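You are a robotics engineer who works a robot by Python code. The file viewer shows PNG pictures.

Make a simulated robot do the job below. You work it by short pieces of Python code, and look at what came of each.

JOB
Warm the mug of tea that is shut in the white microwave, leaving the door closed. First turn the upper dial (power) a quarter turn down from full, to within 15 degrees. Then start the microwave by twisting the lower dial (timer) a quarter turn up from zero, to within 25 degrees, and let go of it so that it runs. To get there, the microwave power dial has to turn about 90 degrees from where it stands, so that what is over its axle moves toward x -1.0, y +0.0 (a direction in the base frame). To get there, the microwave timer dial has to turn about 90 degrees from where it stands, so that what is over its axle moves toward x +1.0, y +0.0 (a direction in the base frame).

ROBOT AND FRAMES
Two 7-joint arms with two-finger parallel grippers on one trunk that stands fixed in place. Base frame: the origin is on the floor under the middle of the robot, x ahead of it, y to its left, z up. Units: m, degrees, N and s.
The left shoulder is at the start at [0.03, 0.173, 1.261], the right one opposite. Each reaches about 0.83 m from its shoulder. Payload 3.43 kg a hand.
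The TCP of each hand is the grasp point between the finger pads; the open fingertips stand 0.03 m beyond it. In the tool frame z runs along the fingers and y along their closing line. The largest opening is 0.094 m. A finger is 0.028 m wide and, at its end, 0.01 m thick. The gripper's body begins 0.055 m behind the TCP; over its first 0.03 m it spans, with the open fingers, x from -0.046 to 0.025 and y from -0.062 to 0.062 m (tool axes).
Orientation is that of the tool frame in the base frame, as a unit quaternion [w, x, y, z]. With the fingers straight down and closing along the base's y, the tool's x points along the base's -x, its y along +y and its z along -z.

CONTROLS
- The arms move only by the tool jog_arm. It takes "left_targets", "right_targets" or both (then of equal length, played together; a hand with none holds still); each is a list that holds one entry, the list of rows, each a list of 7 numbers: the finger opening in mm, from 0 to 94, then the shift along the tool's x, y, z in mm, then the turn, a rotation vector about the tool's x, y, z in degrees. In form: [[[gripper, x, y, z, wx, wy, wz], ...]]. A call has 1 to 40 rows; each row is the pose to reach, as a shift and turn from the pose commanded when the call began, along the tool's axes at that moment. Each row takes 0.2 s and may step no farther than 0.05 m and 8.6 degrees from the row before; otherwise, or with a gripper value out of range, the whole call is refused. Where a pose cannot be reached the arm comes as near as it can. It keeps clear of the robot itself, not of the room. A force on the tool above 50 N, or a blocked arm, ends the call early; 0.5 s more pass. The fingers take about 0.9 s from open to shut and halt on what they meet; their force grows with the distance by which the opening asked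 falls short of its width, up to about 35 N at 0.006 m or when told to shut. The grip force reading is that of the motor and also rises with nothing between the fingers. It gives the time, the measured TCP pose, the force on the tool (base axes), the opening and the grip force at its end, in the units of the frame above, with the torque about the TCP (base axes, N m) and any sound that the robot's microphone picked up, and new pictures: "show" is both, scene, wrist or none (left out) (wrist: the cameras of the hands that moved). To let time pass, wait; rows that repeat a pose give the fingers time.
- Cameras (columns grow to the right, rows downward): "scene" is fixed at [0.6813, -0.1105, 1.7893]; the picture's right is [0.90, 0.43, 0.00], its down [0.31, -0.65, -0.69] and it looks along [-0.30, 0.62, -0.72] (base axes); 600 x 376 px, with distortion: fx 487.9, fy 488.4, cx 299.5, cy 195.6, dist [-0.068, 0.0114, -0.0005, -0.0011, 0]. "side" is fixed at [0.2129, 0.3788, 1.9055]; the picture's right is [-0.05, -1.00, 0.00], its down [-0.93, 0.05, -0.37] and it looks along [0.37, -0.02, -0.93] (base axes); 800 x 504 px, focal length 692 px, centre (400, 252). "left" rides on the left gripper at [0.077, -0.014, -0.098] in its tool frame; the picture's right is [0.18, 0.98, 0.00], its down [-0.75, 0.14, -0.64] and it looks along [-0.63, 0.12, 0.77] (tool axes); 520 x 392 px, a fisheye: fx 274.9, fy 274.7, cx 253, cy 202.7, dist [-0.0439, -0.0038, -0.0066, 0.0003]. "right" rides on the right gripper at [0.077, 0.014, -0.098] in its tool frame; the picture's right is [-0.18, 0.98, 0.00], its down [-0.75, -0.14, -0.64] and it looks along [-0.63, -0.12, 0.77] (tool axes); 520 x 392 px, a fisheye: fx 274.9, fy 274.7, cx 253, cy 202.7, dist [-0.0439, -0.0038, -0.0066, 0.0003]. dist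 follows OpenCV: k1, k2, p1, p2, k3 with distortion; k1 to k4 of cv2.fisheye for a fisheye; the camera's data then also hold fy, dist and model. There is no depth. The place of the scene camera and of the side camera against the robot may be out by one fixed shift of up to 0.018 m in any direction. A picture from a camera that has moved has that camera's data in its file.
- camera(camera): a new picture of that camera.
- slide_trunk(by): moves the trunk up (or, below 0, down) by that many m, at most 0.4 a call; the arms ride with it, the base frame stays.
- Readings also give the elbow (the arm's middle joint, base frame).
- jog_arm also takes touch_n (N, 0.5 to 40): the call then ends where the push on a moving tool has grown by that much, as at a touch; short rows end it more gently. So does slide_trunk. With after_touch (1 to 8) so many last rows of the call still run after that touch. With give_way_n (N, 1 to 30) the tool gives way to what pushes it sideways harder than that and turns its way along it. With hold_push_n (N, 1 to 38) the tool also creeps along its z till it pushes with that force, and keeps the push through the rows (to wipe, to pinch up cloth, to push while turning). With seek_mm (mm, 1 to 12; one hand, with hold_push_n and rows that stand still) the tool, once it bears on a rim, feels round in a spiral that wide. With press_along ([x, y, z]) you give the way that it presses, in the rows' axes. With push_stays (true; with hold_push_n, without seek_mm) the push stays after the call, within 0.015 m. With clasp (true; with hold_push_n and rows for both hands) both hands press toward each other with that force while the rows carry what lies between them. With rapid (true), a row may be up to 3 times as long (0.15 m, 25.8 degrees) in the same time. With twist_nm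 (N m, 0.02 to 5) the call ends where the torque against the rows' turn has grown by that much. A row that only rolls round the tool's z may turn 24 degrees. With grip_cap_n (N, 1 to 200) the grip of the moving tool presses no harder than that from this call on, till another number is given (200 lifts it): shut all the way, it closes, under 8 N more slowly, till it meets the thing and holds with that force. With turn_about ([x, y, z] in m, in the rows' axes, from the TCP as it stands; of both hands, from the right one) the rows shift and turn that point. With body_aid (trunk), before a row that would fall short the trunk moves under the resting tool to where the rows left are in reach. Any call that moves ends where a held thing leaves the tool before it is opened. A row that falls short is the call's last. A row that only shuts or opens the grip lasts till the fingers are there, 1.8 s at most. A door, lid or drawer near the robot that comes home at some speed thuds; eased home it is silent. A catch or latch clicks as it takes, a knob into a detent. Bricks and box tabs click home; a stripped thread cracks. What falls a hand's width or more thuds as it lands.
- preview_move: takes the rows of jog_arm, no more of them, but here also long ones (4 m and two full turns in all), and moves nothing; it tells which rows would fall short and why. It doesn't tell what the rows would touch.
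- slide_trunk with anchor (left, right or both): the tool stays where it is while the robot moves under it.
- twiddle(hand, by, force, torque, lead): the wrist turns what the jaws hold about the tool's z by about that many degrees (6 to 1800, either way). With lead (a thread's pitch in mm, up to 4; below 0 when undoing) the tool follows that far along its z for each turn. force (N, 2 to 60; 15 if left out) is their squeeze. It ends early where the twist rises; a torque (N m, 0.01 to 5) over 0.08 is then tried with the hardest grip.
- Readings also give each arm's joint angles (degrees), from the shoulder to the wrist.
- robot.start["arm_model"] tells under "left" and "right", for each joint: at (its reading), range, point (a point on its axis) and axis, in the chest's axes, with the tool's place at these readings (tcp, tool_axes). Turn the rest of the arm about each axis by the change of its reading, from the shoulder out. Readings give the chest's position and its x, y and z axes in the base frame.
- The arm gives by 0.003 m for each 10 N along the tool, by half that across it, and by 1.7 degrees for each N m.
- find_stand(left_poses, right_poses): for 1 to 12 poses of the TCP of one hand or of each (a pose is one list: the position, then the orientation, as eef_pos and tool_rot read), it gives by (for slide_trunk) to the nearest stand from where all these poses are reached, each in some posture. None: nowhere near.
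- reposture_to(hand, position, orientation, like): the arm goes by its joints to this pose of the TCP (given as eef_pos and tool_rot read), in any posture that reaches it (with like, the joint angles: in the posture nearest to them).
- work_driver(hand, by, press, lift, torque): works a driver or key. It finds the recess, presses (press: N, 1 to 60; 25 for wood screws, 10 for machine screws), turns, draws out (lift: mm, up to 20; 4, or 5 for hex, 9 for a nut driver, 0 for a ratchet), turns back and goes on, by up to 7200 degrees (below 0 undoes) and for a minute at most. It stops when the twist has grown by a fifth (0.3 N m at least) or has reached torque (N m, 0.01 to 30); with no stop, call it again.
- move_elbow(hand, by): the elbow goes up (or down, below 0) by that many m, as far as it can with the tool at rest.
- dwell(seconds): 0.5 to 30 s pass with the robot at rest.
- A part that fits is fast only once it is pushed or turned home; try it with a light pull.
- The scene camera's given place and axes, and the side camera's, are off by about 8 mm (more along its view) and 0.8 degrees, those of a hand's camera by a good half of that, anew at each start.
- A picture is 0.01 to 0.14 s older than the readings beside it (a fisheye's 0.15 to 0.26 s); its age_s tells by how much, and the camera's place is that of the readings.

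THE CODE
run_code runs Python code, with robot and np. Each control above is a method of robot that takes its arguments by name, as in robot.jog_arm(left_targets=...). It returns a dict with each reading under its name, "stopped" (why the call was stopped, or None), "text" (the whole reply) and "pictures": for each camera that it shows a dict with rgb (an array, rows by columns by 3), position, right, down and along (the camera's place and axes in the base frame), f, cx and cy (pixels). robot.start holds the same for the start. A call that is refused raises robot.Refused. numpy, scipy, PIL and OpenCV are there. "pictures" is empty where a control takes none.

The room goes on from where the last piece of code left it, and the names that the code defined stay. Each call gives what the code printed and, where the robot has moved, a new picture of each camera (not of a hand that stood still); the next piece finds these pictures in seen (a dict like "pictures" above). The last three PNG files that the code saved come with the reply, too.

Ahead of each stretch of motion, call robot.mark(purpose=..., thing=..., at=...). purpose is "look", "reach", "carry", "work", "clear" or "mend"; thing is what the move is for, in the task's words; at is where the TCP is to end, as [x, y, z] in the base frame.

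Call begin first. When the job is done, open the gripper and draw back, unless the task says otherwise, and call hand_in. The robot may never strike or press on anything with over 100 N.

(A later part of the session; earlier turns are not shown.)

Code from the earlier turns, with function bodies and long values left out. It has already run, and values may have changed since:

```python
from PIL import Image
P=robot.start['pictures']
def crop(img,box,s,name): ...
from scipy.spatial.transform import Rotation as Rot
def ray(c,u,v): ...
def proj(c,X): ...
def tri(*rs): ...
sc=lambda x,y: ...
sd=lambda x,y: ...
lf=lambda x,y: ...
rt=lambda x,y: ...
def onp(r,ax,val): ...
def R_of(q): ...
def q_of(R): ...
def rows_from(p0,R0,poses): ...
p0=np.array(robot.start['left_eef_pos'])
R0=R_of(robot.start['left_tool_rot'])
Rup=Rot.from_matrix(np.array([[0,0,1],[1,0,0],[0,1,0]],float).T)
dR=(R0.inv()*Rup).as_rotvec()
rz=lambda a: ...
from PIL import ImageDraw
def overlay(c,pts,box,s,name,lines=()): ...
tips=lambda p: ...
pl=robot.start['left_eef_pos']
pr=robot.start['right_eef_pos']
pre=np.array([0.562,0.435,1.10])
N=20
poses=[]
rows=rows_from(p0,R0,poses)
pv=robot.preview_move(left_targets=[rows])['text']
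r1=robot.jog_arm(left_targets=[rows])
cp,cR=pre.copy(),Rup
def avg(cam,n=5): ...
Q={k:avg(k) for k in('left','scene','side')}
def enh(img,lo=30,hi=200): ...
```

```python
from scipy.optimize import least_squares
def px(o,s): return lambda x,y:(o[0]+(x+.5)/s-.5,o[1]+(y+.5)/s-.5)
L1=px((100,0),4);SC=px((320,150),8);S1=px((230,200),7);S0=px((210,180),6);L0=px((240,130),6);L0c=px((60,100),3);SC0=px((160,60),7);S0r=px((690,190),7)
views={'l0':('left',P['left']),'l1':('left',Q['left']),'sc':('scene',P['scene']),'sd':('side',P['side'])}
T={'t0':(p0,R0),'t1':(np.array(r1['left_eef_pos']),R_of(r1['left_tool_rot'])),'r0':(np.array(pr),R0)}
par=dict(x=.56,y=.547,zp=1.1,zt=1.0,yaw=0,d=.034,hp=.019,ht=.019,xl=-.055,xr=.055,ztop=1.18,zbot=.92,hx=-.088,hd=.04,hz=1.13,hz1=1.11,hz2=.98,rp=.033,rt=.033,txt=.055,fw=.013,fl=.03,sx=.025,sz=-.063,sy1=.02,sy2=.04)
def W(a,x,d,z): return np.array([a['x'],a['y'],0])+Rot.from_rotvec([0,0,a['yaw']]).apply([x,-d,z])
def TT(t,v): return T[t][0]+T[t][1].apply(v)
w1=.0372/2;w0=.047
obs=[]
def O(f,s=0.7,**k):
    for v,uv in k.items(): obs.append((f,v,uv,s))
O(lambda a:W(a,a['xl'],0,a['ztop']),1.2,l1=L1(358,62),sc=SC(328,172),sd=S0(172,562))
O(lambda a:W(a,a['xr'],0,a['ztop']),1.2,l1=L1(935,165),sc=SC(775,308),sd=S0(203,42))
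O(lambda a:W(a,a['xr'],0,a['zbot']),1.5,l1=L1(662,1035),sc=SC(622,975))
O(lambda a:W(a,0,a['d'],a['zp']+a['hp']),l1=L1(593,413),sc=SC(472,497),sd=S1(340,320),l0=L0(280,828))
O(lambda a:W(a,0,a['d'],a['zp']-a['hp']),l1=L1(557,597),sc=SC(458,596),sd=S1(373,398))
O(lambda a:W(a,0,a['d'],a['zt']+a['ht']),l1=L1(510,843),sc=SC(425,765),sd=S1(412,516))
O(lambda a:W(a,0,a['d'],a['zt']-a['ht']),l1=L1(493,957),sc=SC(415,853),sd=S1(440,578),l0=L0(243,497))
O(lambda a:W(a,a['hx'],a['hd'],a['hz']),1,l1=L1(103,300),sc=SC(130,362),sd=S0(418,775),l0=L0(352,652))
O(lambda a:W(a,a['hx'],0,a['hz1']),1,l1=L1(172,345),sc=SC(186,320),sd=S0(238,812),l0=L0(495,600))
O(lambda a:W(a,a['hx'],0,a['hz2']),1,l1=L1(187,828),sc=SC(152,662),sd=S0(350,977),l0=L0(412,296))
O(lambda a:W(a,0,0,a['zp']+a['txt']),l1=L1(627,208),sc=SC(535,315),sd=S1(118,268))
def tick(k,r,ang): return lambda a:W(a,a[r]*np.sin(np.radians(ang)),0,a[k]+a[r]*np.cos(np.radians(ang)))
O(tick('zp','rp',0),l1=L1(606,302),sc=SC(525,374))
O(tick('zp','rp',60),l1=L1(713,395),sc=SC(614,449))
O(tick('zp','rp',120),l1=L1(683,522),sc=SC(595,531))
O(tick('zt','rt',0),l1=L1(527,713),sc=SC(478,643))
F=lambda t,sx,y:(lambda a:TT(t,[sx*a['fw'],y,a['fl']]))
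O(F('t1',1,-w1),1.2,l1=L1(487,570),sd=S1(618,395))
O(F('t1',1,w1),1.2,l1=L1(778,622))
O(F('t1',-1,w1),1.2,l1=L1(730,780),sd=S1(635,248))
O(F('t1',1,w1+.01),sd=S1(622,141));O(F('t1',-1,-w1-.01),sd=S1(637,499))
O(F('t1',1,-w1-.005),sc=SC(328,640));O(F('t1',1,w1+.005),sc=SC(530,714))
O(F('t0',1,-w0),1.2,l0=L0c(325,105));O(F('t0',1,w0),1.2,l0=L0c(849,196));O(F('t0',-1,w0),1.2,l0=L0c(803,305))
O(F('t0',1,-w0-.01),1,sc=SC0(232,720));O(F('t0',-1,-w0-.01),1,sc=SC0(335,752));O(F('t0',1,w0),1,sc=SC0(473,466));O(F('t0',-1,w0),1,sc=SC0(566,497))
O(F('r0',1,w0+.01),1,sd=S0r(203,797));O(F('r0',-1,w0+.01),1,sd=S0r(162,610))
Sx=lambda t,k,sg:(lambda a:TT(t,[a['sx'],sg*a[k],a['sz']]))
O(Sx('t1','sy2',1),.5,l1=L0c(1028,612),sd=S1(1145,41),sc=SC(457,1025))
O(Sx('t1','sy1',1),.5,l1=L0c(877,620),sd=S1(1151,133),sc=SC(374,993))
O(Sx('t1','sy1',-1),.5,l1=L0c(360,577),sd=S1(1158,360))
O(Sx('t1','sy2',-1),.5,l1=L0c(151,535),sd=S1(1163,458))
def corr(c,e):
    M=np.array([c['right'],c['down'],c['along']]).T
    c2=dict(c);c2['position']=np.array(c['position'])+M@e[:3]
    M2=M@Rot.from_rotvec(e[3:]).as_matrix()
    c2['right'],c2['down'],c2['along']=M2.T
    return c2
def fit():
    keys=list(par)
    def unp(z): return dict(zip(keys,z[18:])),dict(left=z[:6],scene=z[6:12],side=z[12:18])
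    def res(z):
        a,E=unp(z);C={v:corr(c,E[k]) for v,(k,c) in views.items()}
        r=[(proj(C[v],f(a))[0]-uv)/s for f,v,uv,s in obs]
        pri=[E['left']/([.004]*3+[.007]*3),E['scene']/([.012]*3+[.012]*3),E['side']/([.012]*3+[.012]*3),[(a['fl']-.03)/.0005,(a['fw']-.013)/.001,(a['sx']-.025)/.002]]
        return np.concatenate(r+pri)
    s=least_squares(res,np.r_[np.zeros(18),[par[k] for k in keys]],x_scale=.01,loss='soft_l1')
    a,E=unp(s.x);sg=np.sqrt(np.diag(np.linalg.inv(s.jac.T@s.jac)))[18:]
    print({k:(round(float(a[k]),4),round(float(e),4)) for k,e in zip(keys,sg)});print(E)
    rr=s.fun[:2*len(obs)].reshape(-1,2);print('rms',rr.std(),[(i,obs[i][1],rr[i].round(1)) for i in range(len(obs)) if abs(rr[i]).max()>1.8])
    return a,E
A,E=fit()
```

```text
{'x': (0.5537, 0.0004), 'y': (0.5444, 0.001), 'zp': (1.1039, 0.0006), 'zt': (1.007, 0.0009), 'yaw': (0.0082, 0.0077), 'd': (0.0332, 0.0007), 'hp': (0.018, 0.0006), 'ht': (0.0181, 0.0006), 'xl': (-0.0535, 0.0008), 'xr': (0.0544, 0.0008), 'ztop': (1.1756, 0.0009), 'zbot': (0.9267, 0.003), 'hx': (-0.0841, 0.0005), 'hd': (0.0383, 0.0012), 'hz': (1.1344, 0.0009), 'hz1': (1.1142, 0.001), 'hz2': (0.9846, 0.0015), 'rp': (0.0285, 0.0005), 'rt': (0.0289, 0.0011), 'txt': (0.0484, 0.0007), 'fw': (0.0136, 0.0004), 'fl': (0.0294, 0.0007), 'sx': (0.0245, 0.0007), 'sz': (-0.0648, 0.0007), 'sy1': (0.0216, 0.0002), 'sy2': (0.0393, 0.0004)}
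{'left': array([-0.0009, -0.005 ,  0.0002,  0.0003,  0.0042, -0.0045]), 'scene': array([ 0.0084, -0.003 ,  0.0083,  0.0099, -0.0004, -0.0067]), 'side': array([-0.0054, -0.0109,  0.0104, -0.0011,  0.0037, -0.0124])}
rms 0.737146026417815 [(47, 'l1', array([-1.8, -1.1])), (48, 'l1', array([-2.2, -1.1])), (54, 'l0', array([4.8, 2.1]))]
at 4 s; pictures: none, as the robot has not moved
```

```python
off=cp-np.array(r1['left_eef_pos'])
def go(poses,**k):
    global cp,cR
    r=robot.jog_arm(left_targets=[rows_from(cp,cR,poses)],**k)
    if r['stopped']: cp,cR=np.array(r['left_eef_pos']),R_of(r['left_tool_rot'])
    else: cp,cR=np.array(poses[-1][1],float),poses[-1][2]
    print('\n'.join(l for l in r['text'].split('\n') if not l.startswith(('right_','chest','trunk'))))
    return r
sm=lambda t:(lambda u:u*u*(3-2*u))(min(max(t,0),1))
gp=np.array([0.554,0.490,1.104])+off
st=cp.copy();N=8
poses=[(36-10*sm(i/N*1.5),st+(gp-st)*np.array([sm(i/N*1.6),i/N,sm(i/N*1.6)]),Rup) for i in range(1,N+1)]
robot.mark(purpose='reach',thing='microwave power dial',at=list(gp))
r2=go(poses,touch_n=8)
Q2={k:avg(k) for k in('left','scene','side')}
crop(enh(Q2['left']['rgb']),(160,70,360,270),5,'a.png')
crop(enh(Q2['scene']['rgb']),(320,150,440,290),8,'b.png')
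crop(enh(Q2['side']['rgb']),(230,200,400,330),7,'c.png')
```

```text
time_s: 7.2
left_eef_pos: [0.5549, 0.4903, 1.1039]
left_tool_rot: [-0.5, 0.501, 0.5, 0.499]
left_contact_force: [-0.3, 0.9, 0.0]
left_torque: [0.03, -0.02, -0.01]
left_width: 0.0259
left_finger_force: 0.3
left_joint angles: [7.0, 70.8, -18.6, 66.4, -101.1, 83.5, -38.9]
left_elbow: [0.3425, 0.2473, 1.3119]
left joints allow a turn about the tool's z of: [130.0, -210.0]
at 7 s; pictures: scene, left, side, a.png, b.png, c.png
```

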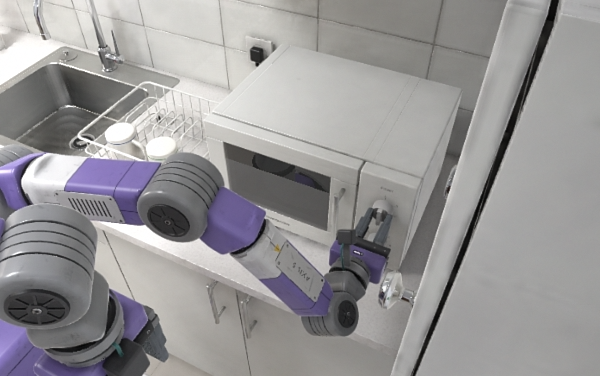

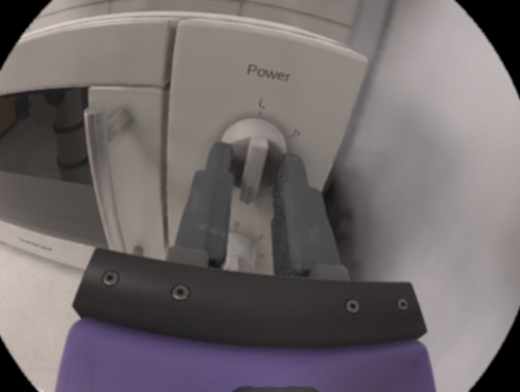

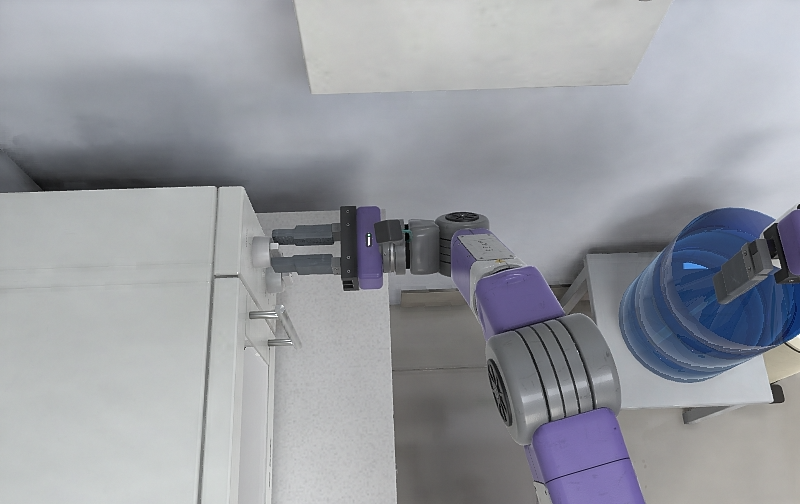

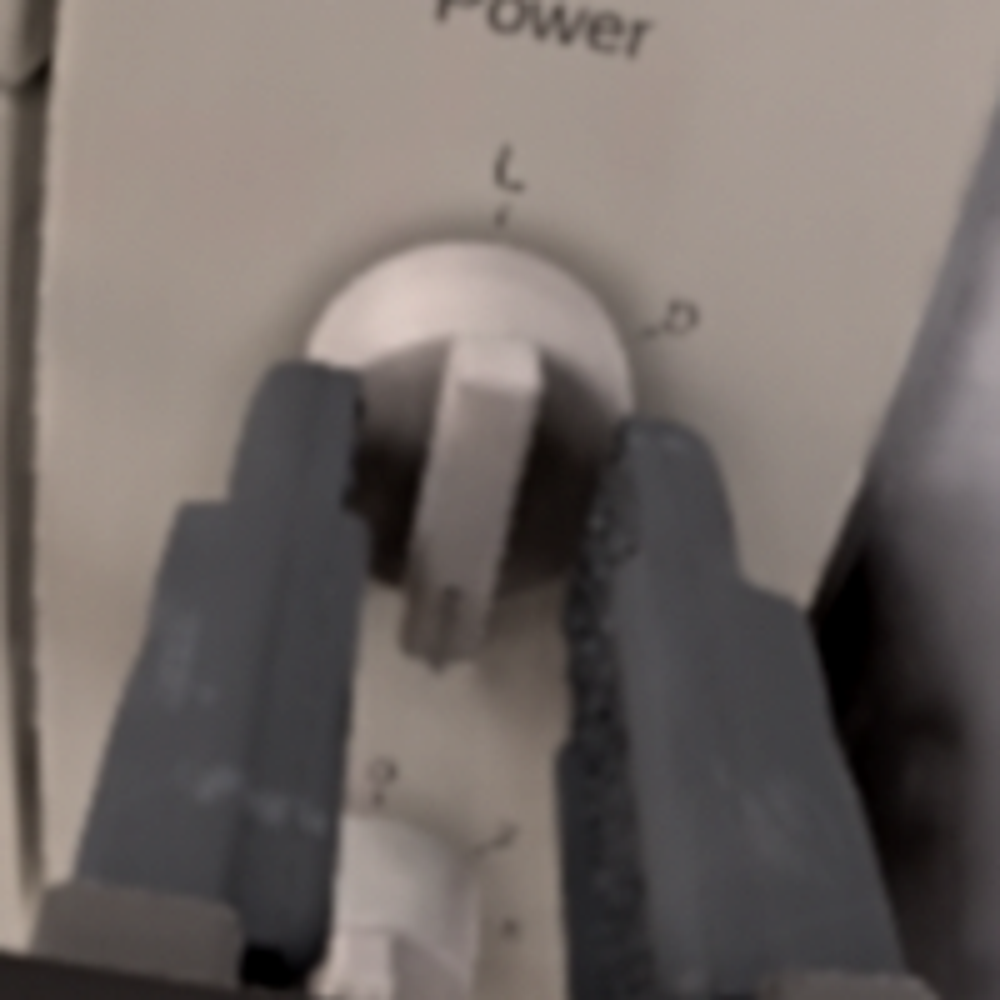

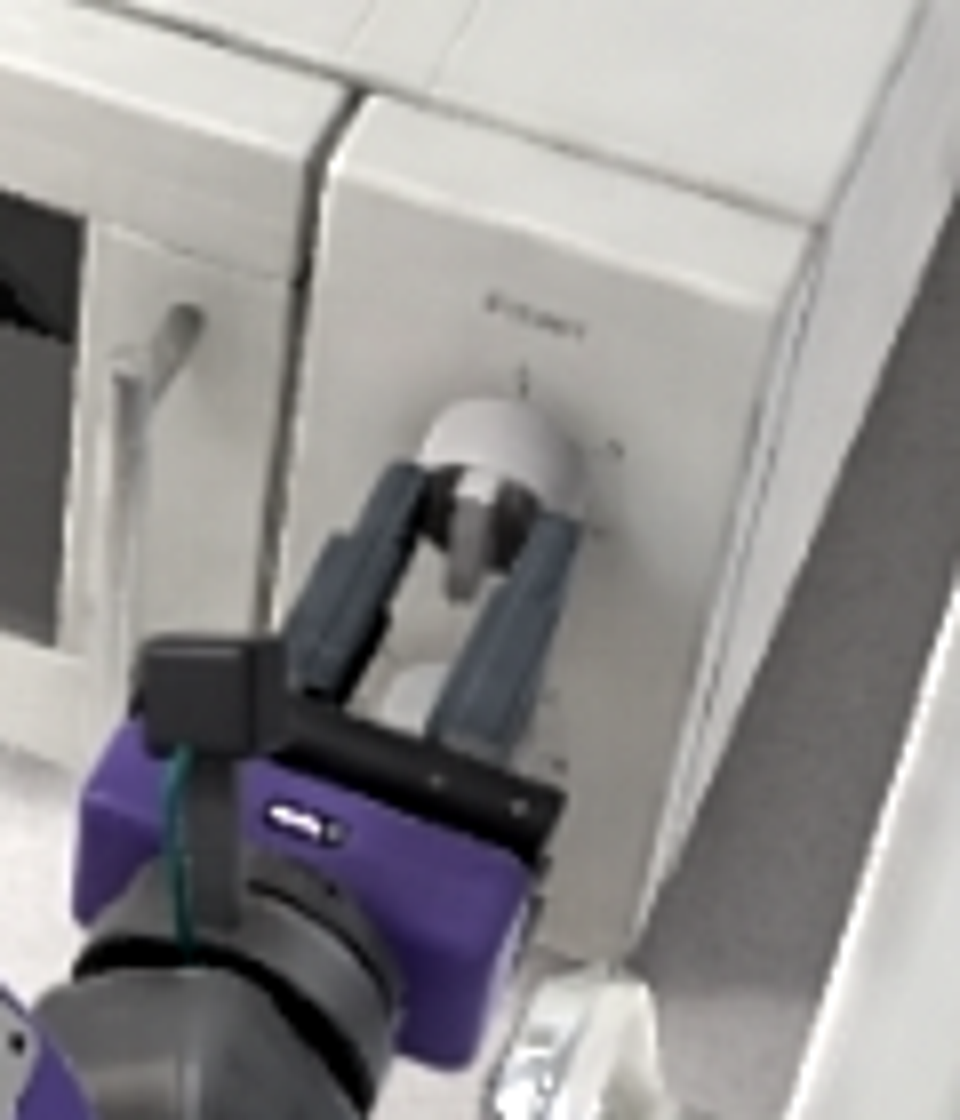

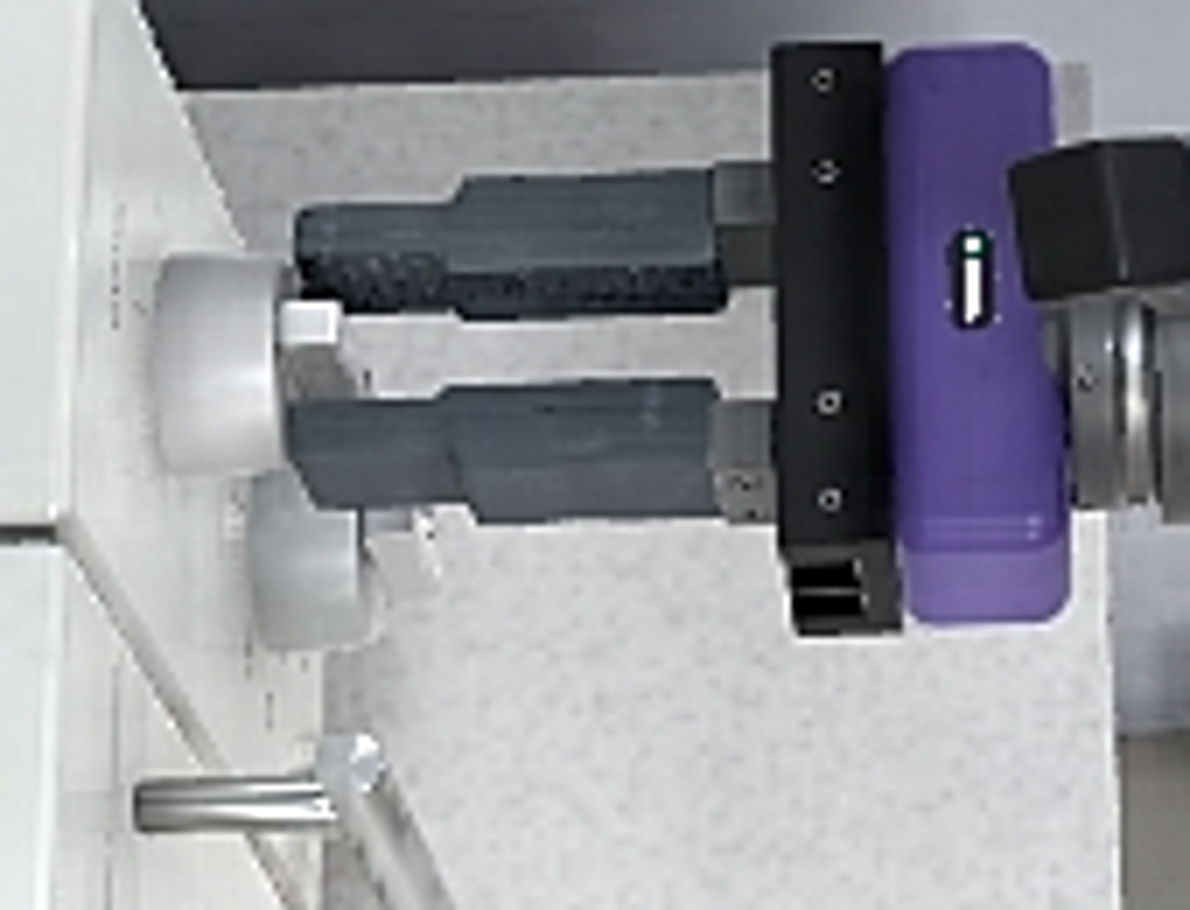

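```python
robot.mark(purpose='work',thing='microwave power dial',at=list(gp))
r3=go([(0,gp,Rup)],grip_cap_n=25)
if np.linalg.norm(r3['left_contact_force'])<10 and 0.003<r3['left_width']<0.012:
    N=12
    poses=[(0,gp,Rup*rz(-90*(0.5*sm(i/N)+0.5*i/N))) for i in range(1,N+1)]
    r4=go(poses,twist_nm=0.8)
```

```text
time_s: 8.9
left_eef_pos: [0.5537, 0.4888, 1.1046]
left_tool_rot: [-0.5, 0.5, 0.5, 0.5]
left_contact_force: [-2.8, -0.8, 0.2]
left_mean force: [-1.25, -0.44, -0.04]
left_torque: [0.01, -0.01, -0.02]
left_width: 0.0092
left_finger_force: 21.1
left_joint angles: [6.9, 70.9, -18.6, 66.4, -101.0, 83.6, -38.8]
left_elbow: [0.3413, 0.2441, 1.31]
left joints allow a turn about the tool's z of: [130.0, -210.0]
time_s: 11.8
left_eef_pos: [0.5538, 0.4889, 1.1047]
left_tool_rot: [0.002, -0.001, 0.707, 0.707]
left_contact_force: [-3.5, -1.3, 0.2]
left_torque: [-0.07, 0.0, -0.07]
left_width: 0.0092
left_finger_force: 20.8
left_joint angles: [9.9, 70.2, -12.9, 66.3, -105.5, 86.6, 50.7]
left_elbow: [0.3376, 0.2593, 1.3116]
left joints allow a turn about the tool's z of: [220.0, -120.0]
heard: click
at 12 s; pictures: scene, left, side
```

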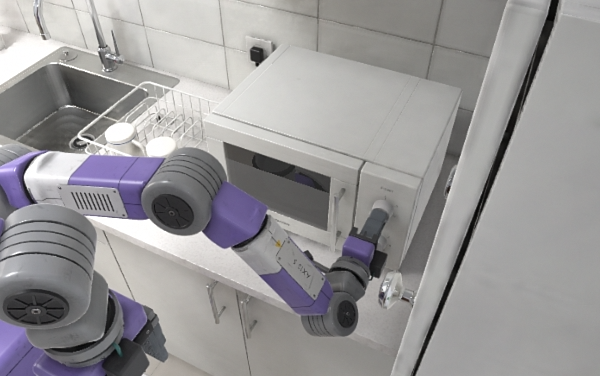

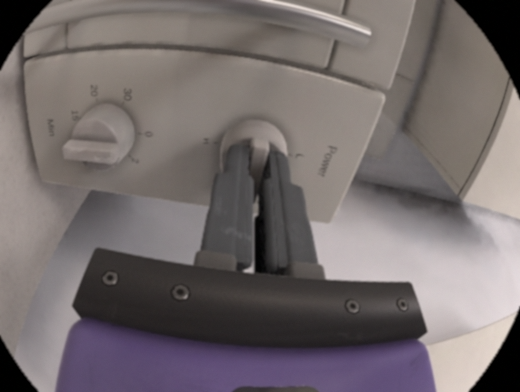

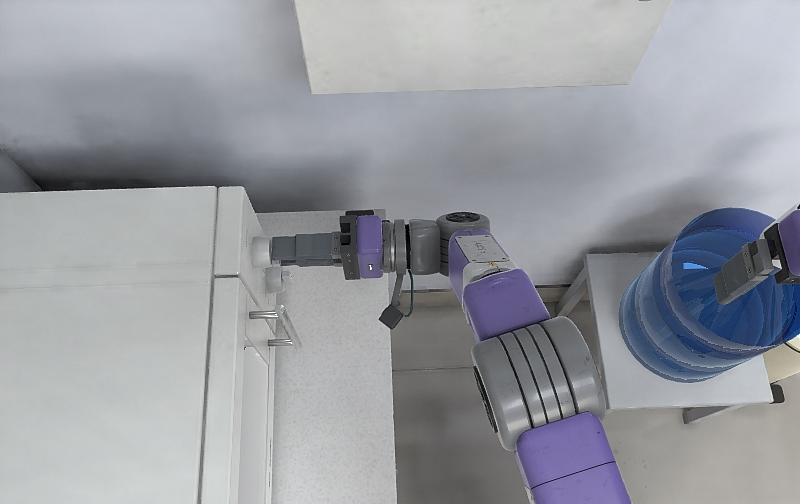

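```python
Q3={k:avg(k) for k in('left',)}
def rib(a,k,ang,d=None):
    d=a['d'] if d is None else d
    c,s=np.cos(np.radians(ang)),np.sin(np.radians(ang))
    return [W(a,u*c+v*s,d,a[k]-u*s+v*c) for u,v in[(-.0045,-.018),(.0045,-.018),(.0045,.018),(-.0045,.018),(-.0045,-.018)]]
def circ(a,k,d,r=.0195): return [W(a,r*np.sin(t),d,a[k]+r*np.cos(t)) for t in np.linspace(0,2*np.pi,40)]
c=corr(Q3['left'],E['left']);c['rgb']=enh(c['rgb'])
overlay(c,[],(30,60,190,220),6,'a.png',[rib(A,'zt',0),circ(A,'zt',.022),circ(A,'zt',0)])
crop(c['rgb'],(30,60,190,220),6,'b.png')
crop(c['rgb'],(180,80,340,240),6,'c.png')
print('counter',tri(ray(corr(P['side'],E['side']),385,209),ray(corr(P['left'],E['left']),211.5,227),rt(33,778)))
print(onp(ray(corr(P['scene'],E['scene']),395,351),1,.372))
```

```text
counter (array([0.702 , 0.3785, 0.9048]), [np.float64(0.7), np.float64(3.6), np.float64(3.0)])
[0.6635 0.372  0.9171]
at 12 s; pictures: a.png, b.png, c.png
```

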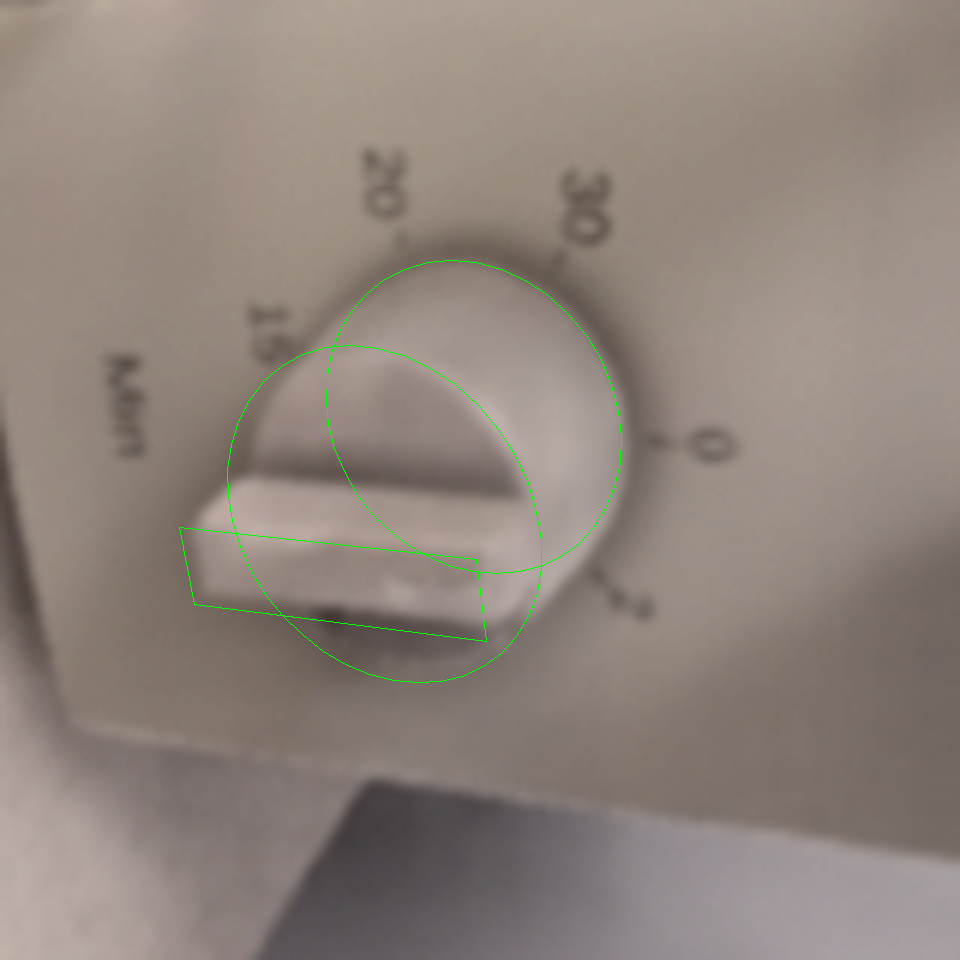

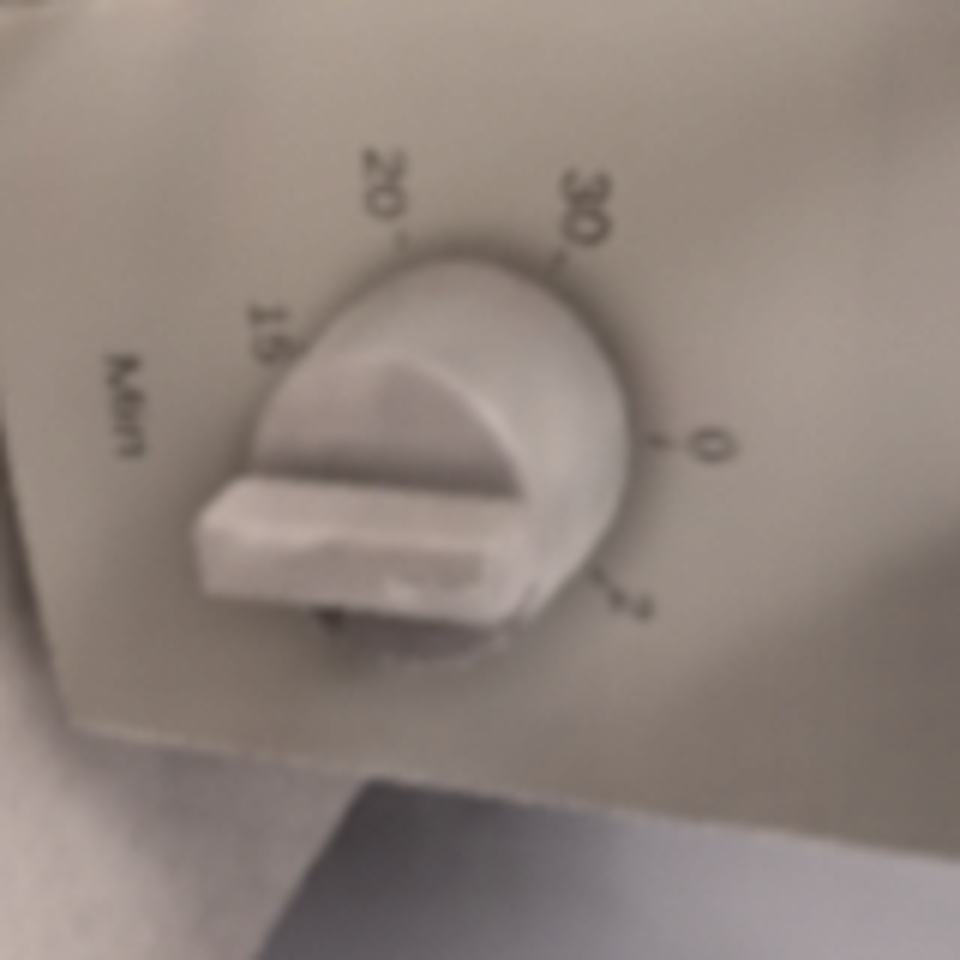

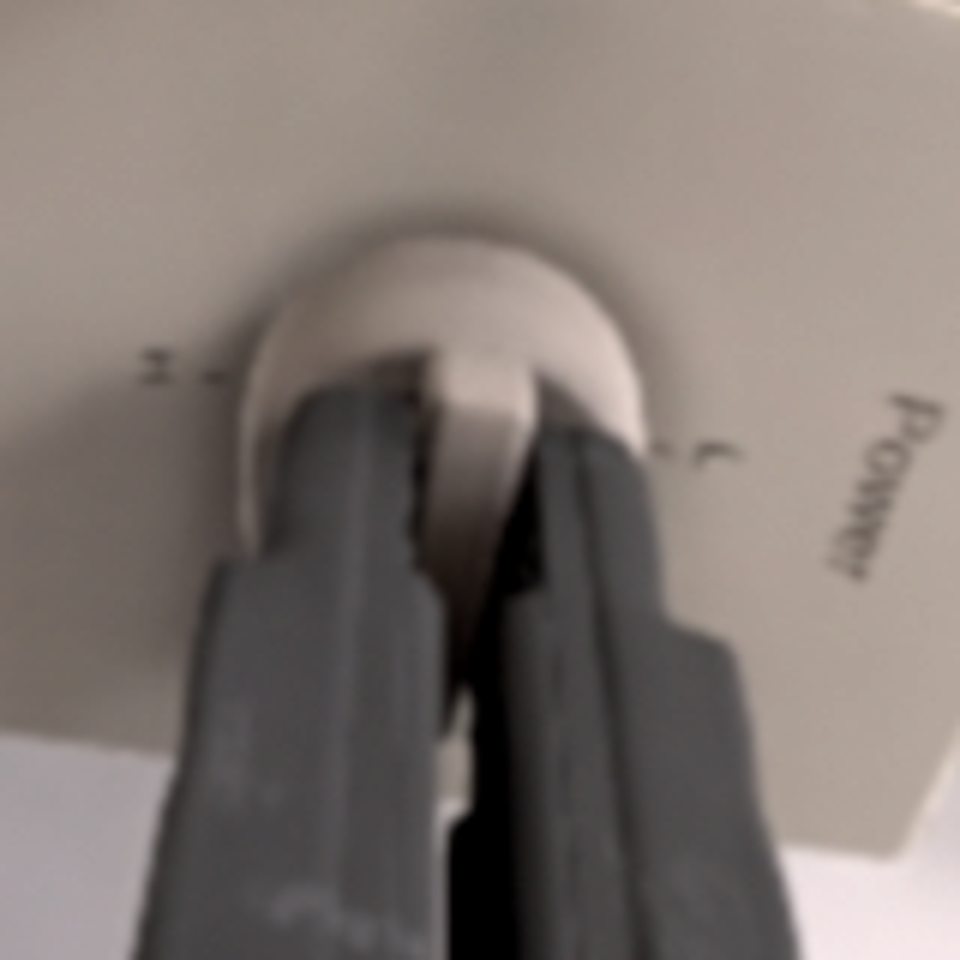

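```python
gt=np.array([0.5542,0.4909,1.0077])
robot.mark(purpose='clear',thing='microwave power dial',at=list(gp))
go([(26,gp,cR)])
pt=gt+[0,-0.016,0]
robot.mark(purpose='reach',thing='microwave timer dial',at=list(pt))
ys=[-.007,-.017,-.025,-.030,-.033,-.035,-.035,-.035,-.034,-.032,-.029,-.025,-.021,-.016]
N=len(ys);poses=[]
for i,dy in enumerate(ys,1):
    t=max(0,(i-2)/(N-2));s=0.25*sm(t)+0.75*t
    poses.append((26,gp+(gt-gp)*sm(t)+[0,dy,0],Rup*rz(-90*(1-s))))
r5=go(poses)
Q4={k:avg(k) for k in('left','scene','side')}
for k,box,s,n in[('left',(150,0,370,220),5,'a.png'),('scene',(350,180,420,270),12,'b.png'),('side',(230,210,330,310),9,'c.png')]:
    c=corr(Q4[k],E[k]);c['rgb']=enh(c['rgb'])
    overlay(c,[],box,s,n,[rib(A,'zt',0),rib(A,'zp',90)])
```

```text
time_s: 12.6
left_eef_pos: [0.5542, 0.4904, 1.1043]
left_tool_rot: [0.003, -0.003, 0.707, 0.707]
left_contact_force: [-0.1, 0.6, 0.1]
left_mean force: [-1.76, -0.66, -0.1]
left_torque: [-0.01, 0.01, 0.01]
left_width: 0.0258
left_finger_force: 0.1
left_joint angles: [10.0, 70.3, -12.9, 66.0, -105.5, 86.5, 50.7]
left_elbow: [0.3385, 0.2589, 1.3085]
left joints allow a turn about the tool's z of: [220.0, -120.0]
time_s: 15.8
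left_eef_pos: [0.5527, 0.4753, 1.0082]
left_tool_rot: [-0.499, 0.503, 0.499, 0.499]
left_contact_force: [-0.4, -0.1, 0.5]
left_torque: [0.0, -0.02, 0.03]
left_width: 0.0258
left_finger_force: 0.0
left_joint angles: [10.6, 86.0, -17.9, 52.9, -100.1, 84.4, -37.1]
left_elbow: [0.3473, 0.2368, 1.225]
left joints allow a turn about the tool's z of: [130.0, -210.0]
at 16 s; pictures: scene, left, side, a.png, b.png, c.png
```

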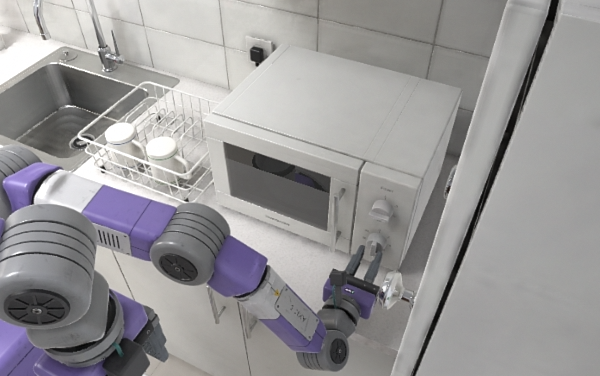

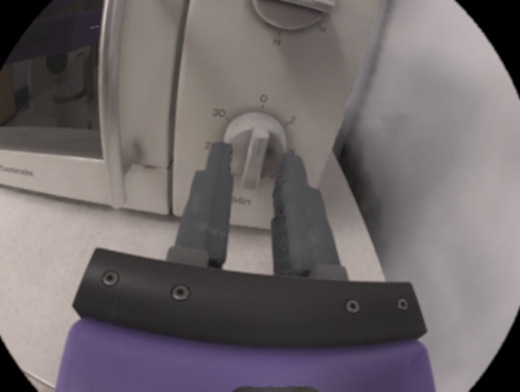

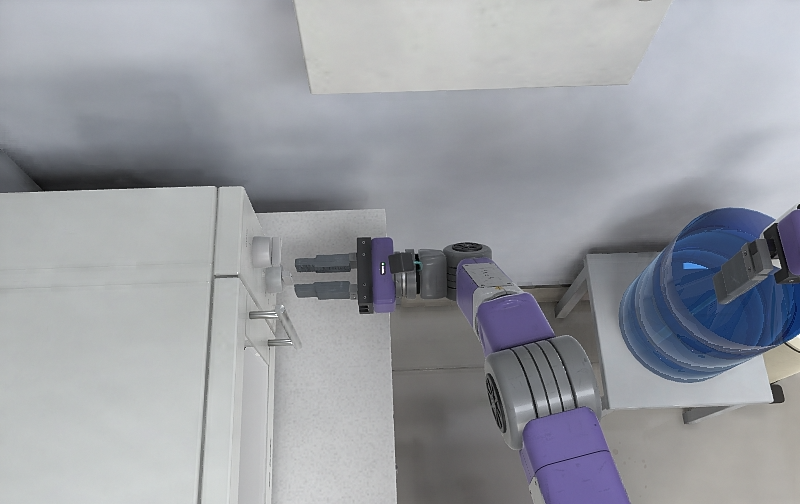

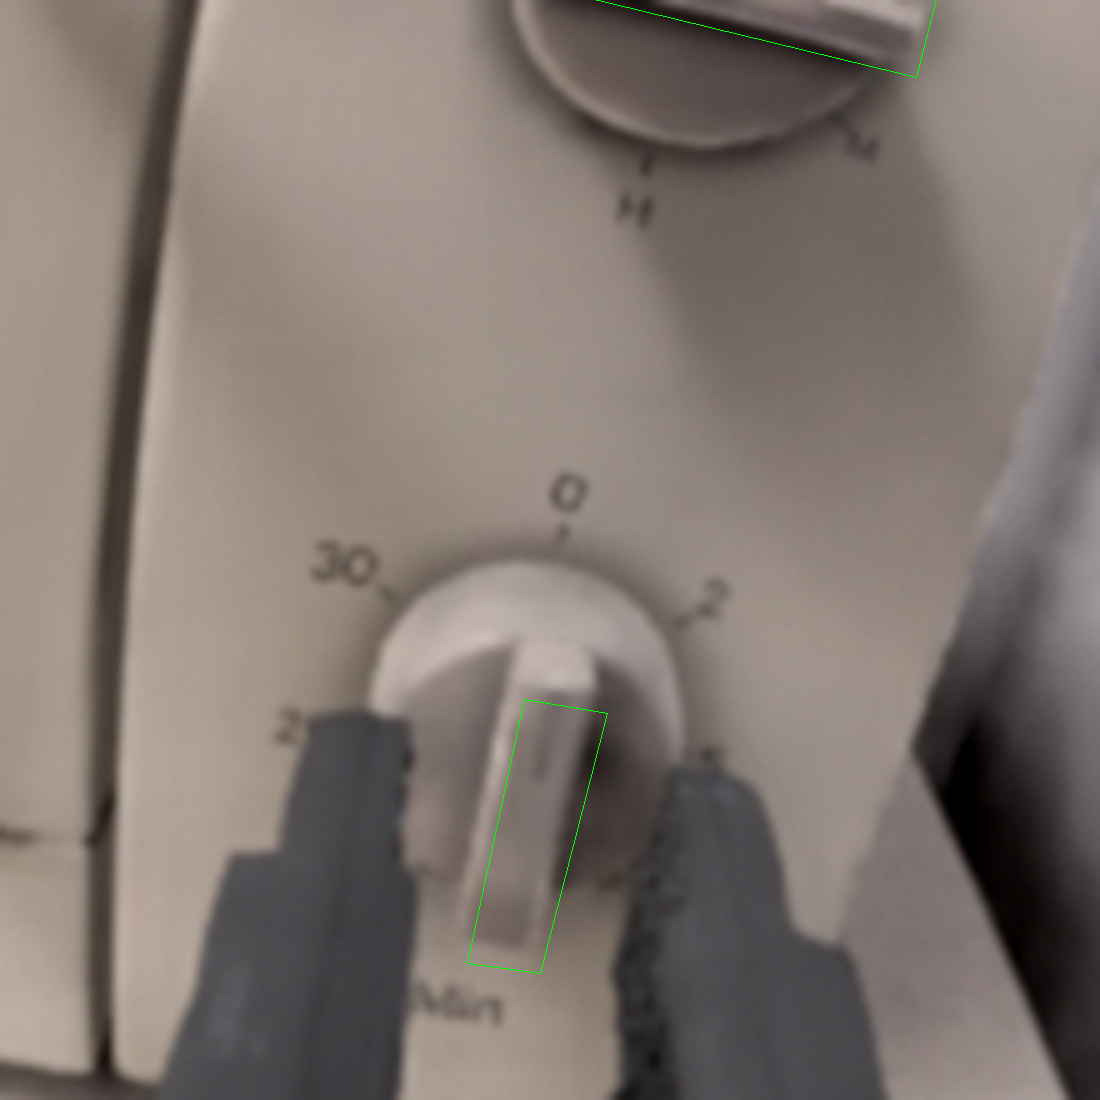

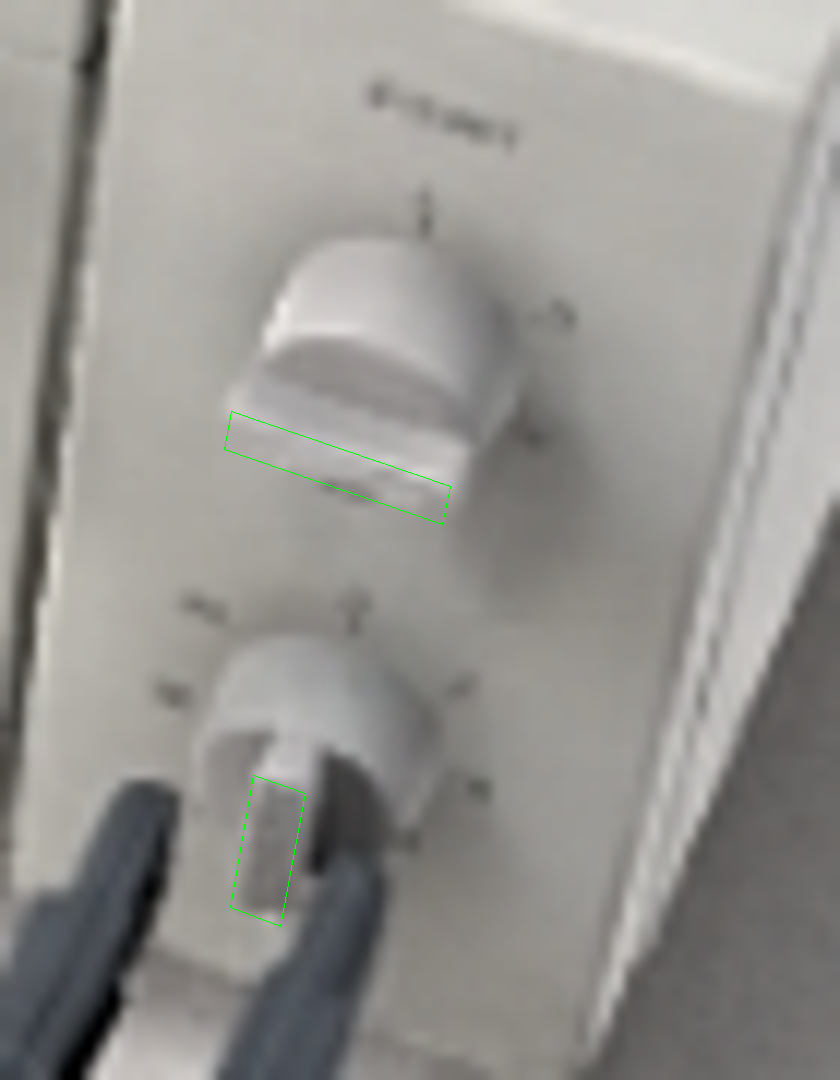

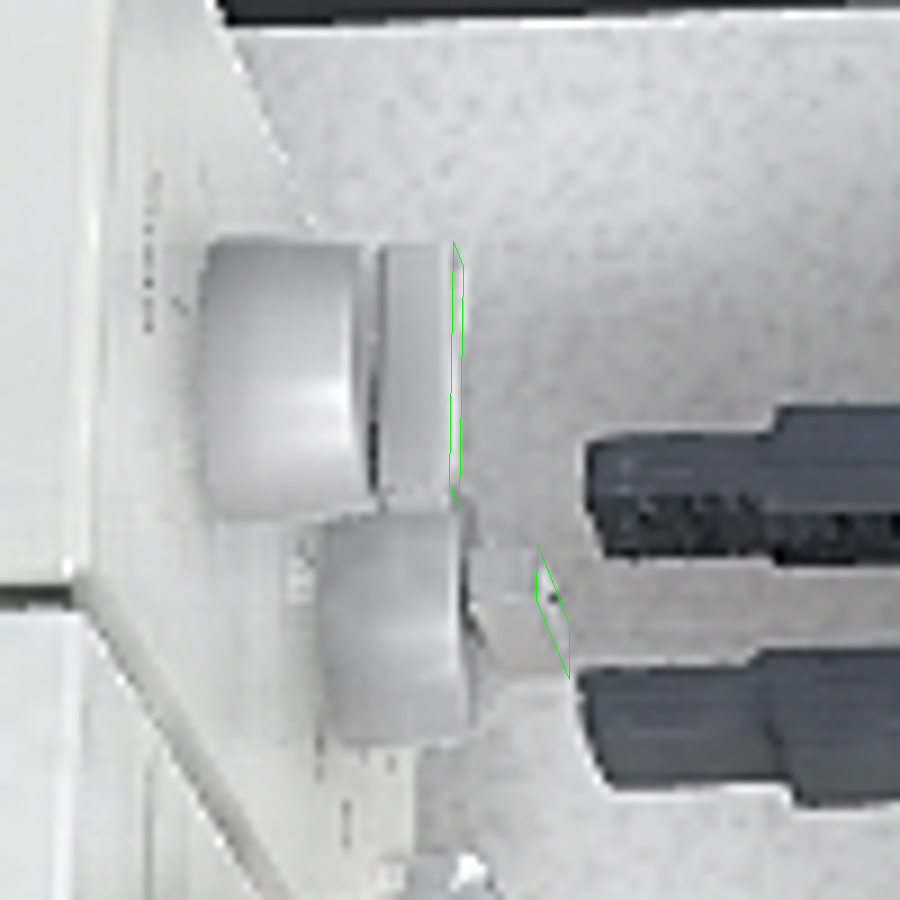

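```python
gt=np.array([0.5542,0.4906,1.008])
robot.mark(purpose='reach',thing='microwave timer dial',at=list(gt))
st=cp.copy()
r6=go([(26,st+(gt-st)*t,Rup) for t in(.35,.7,1)],touch_n=8)
assert not r6['stopped']
robot.mark(purpose='work',thing='microwave timer dial',at=list(gt))
r7=go([(0,gt,Rup)],grip_cap_n=25)
if np.linalg.norm(r7['left_contact_force'])<10 and 0.003<r7['left_width']<0.012:
    N=12
    poses=[(0,gt,Rup*rz(91*(0.5*sm(i/N)+0.5*i/N))) for i in range(1,N+1)]
    r8=go(poses,twist_nm=0.8)
```

```text
time_s: 16.8
left_eef_pos: [0.5509, 0.4895, 1.0097]
left_tool_rot: [-0.499, 0.501, 0.5, 0.5]
left_contact_force: [-0.1, -0.1, -0.8]
left_torque: [0.0, -0.01, -0.01]
left_width: 0.0258
left_finger_force: 0.0
left_joint angles: [11.9, 86.1, -18.6, 51.7, -100.5, 83.0, -37.5]
left_elbow: [0.3453, 0.2424, 1.2224]
left joints allow a turn about the tool's z of: [130.0, -210.0]
time_s: 18.4
left_eef_pos: [0.553, 0.4899, 1.0096]
left_tool_rot: [-0.498, 0.502, 0.499, 0.501]
left_contact_force: [3.8, -1.2, 0.3]
left_mean force: [2.11, -0.02, -0.05]
left_torque: [0.02, -0.01, 0.05]
left_width: 0.0091
left_finger_force: 21.2
left_joint angles: [11.9, 86.1, -18.7, 51.4, -100.6, 82.8, -37.6]
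left_elbow: [0.3453, 0.2424, 1.2224]
left joints allow a turn about the tool's z of: [130.0, -210.0]
time_s: 21.1
left_eef_pos: [0.5555, 0.49, 1.0075]
left_tool_rot: [-0.706, 0.708, -0.006, -0.006]
left_contact_force: [5.7, 3.2, 0.4]
left_torque: [0.09, -0.01, 0.05]
left_width: 0.0091
left_finger_force: 21.3
left_joint angles: [10.6, 87.7, -22.4, 49.6, -96.5, 81.1, -129.1]
left_elbow: [0.345, 0.237, 1.2155]
left joints allow a turn about the tool's z of: [40.0, -300.0]
at 21 s; pictures: scene, left, side
```

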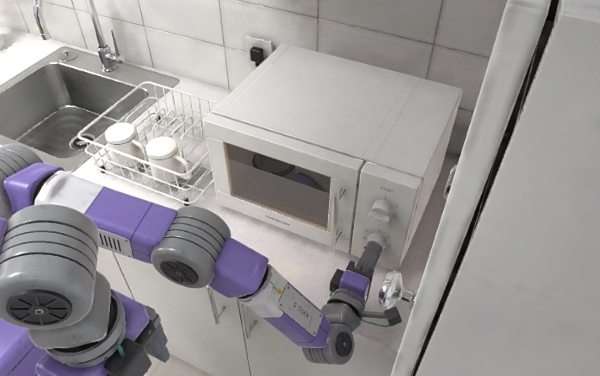

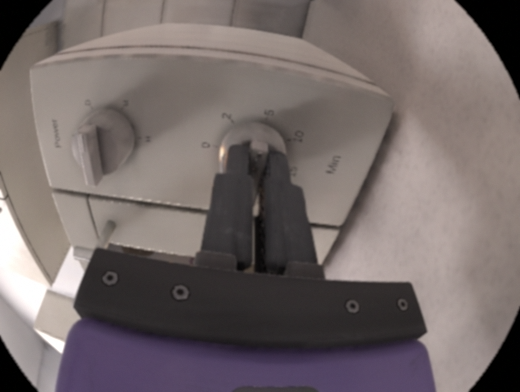

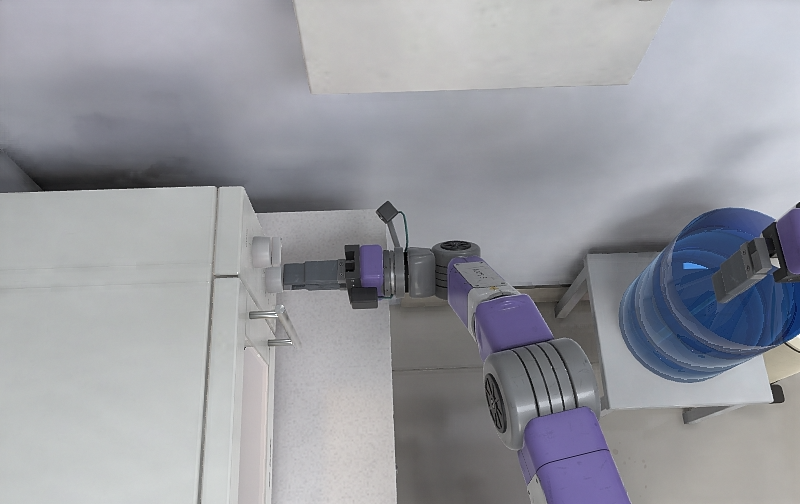

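```python
end=gt+[-0.005,-0.11,0.035]
N=8
poses=[(28+66*sm((i-1)/(N-1)),gt+(end-gt)*np.array([sm((i-2)/(N-2)),0.5*sm(i/N)+0.5*i/N,sm((i-2)/(N-2))]),cR) for i in range(1,N+1)]
print(robot.preview_move(left_targets=[rows_from(cp,cR,poses)])['text'])
robot.mark(purpose='clear',thing='microwave timer dial',at=list(end))
go([(28,gt,cR)])
r9=go(poses)
Q5={k:avg(k,2) for k in('left','scene')}
for k,box,s,n in[('left',(120,30,340,200),5,'a.png'),('scene',(350,180,420,270),12,'b.png')]:
    c=corr(Q5[k],E[k]);c['rgb']=enh(c['rgb'])
    overlay(c,[],box,s,n,[rib(A,'zt',90),rib(A,'zp',90)])
Image.fromarray(np.hstack([P['scene']['rgb'][40:290,190:470],Q5['scene']['rgb'][40:290,190:470]])).resize((1400,625),Image.BICUBIC).save('c.png')
```

```text
every row is in reach
time_s: 26.3
left_eef_pos: [0.5554, 0.49, 1.0074]
left_tool_rot: [-0.706, 0.708, -0.006, -0.006]
left_contact_force: [0.2, 0.3, 0.3]
left_mean force: [0.16, 0.0, -0.08]
left_torque: [0.03, 0.0, -0.03]
left_width: 0.0278
left_finger_force: 0.0
left_joint angles: [10.8, 88.1, -22.4, 48.8, -96.4, 81.0, -129.6]
left_elbow: [0.3453, 0.2341, 1.2141]
left joints allow a turn about the tool's z of: [40.0, -300.0]
time_s: 28.6
left_eef_pos: [0.5471, 0.3818, 1.0432]
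left_tool_rot: [0.708, -0.706, 0.009, 0.006]
left_contact_force: [0.1, -0.1, 0.3]
left_torque: [-0.01, -0.01, 0.0]
left_width: 0.0941
left_finger_force: 0.0
left_joint angles: [-2.3, 82.1, -19.8, 65.1, -90.8, 90.1, -124.3]
left_elbow: [0.3573, 0.1763, 1.2715]
left joints allow a turn about the tool's z of: [40.0, -300.0]
at 31 s; pictures: scene, left, side, a.png, b.png, c.png
```

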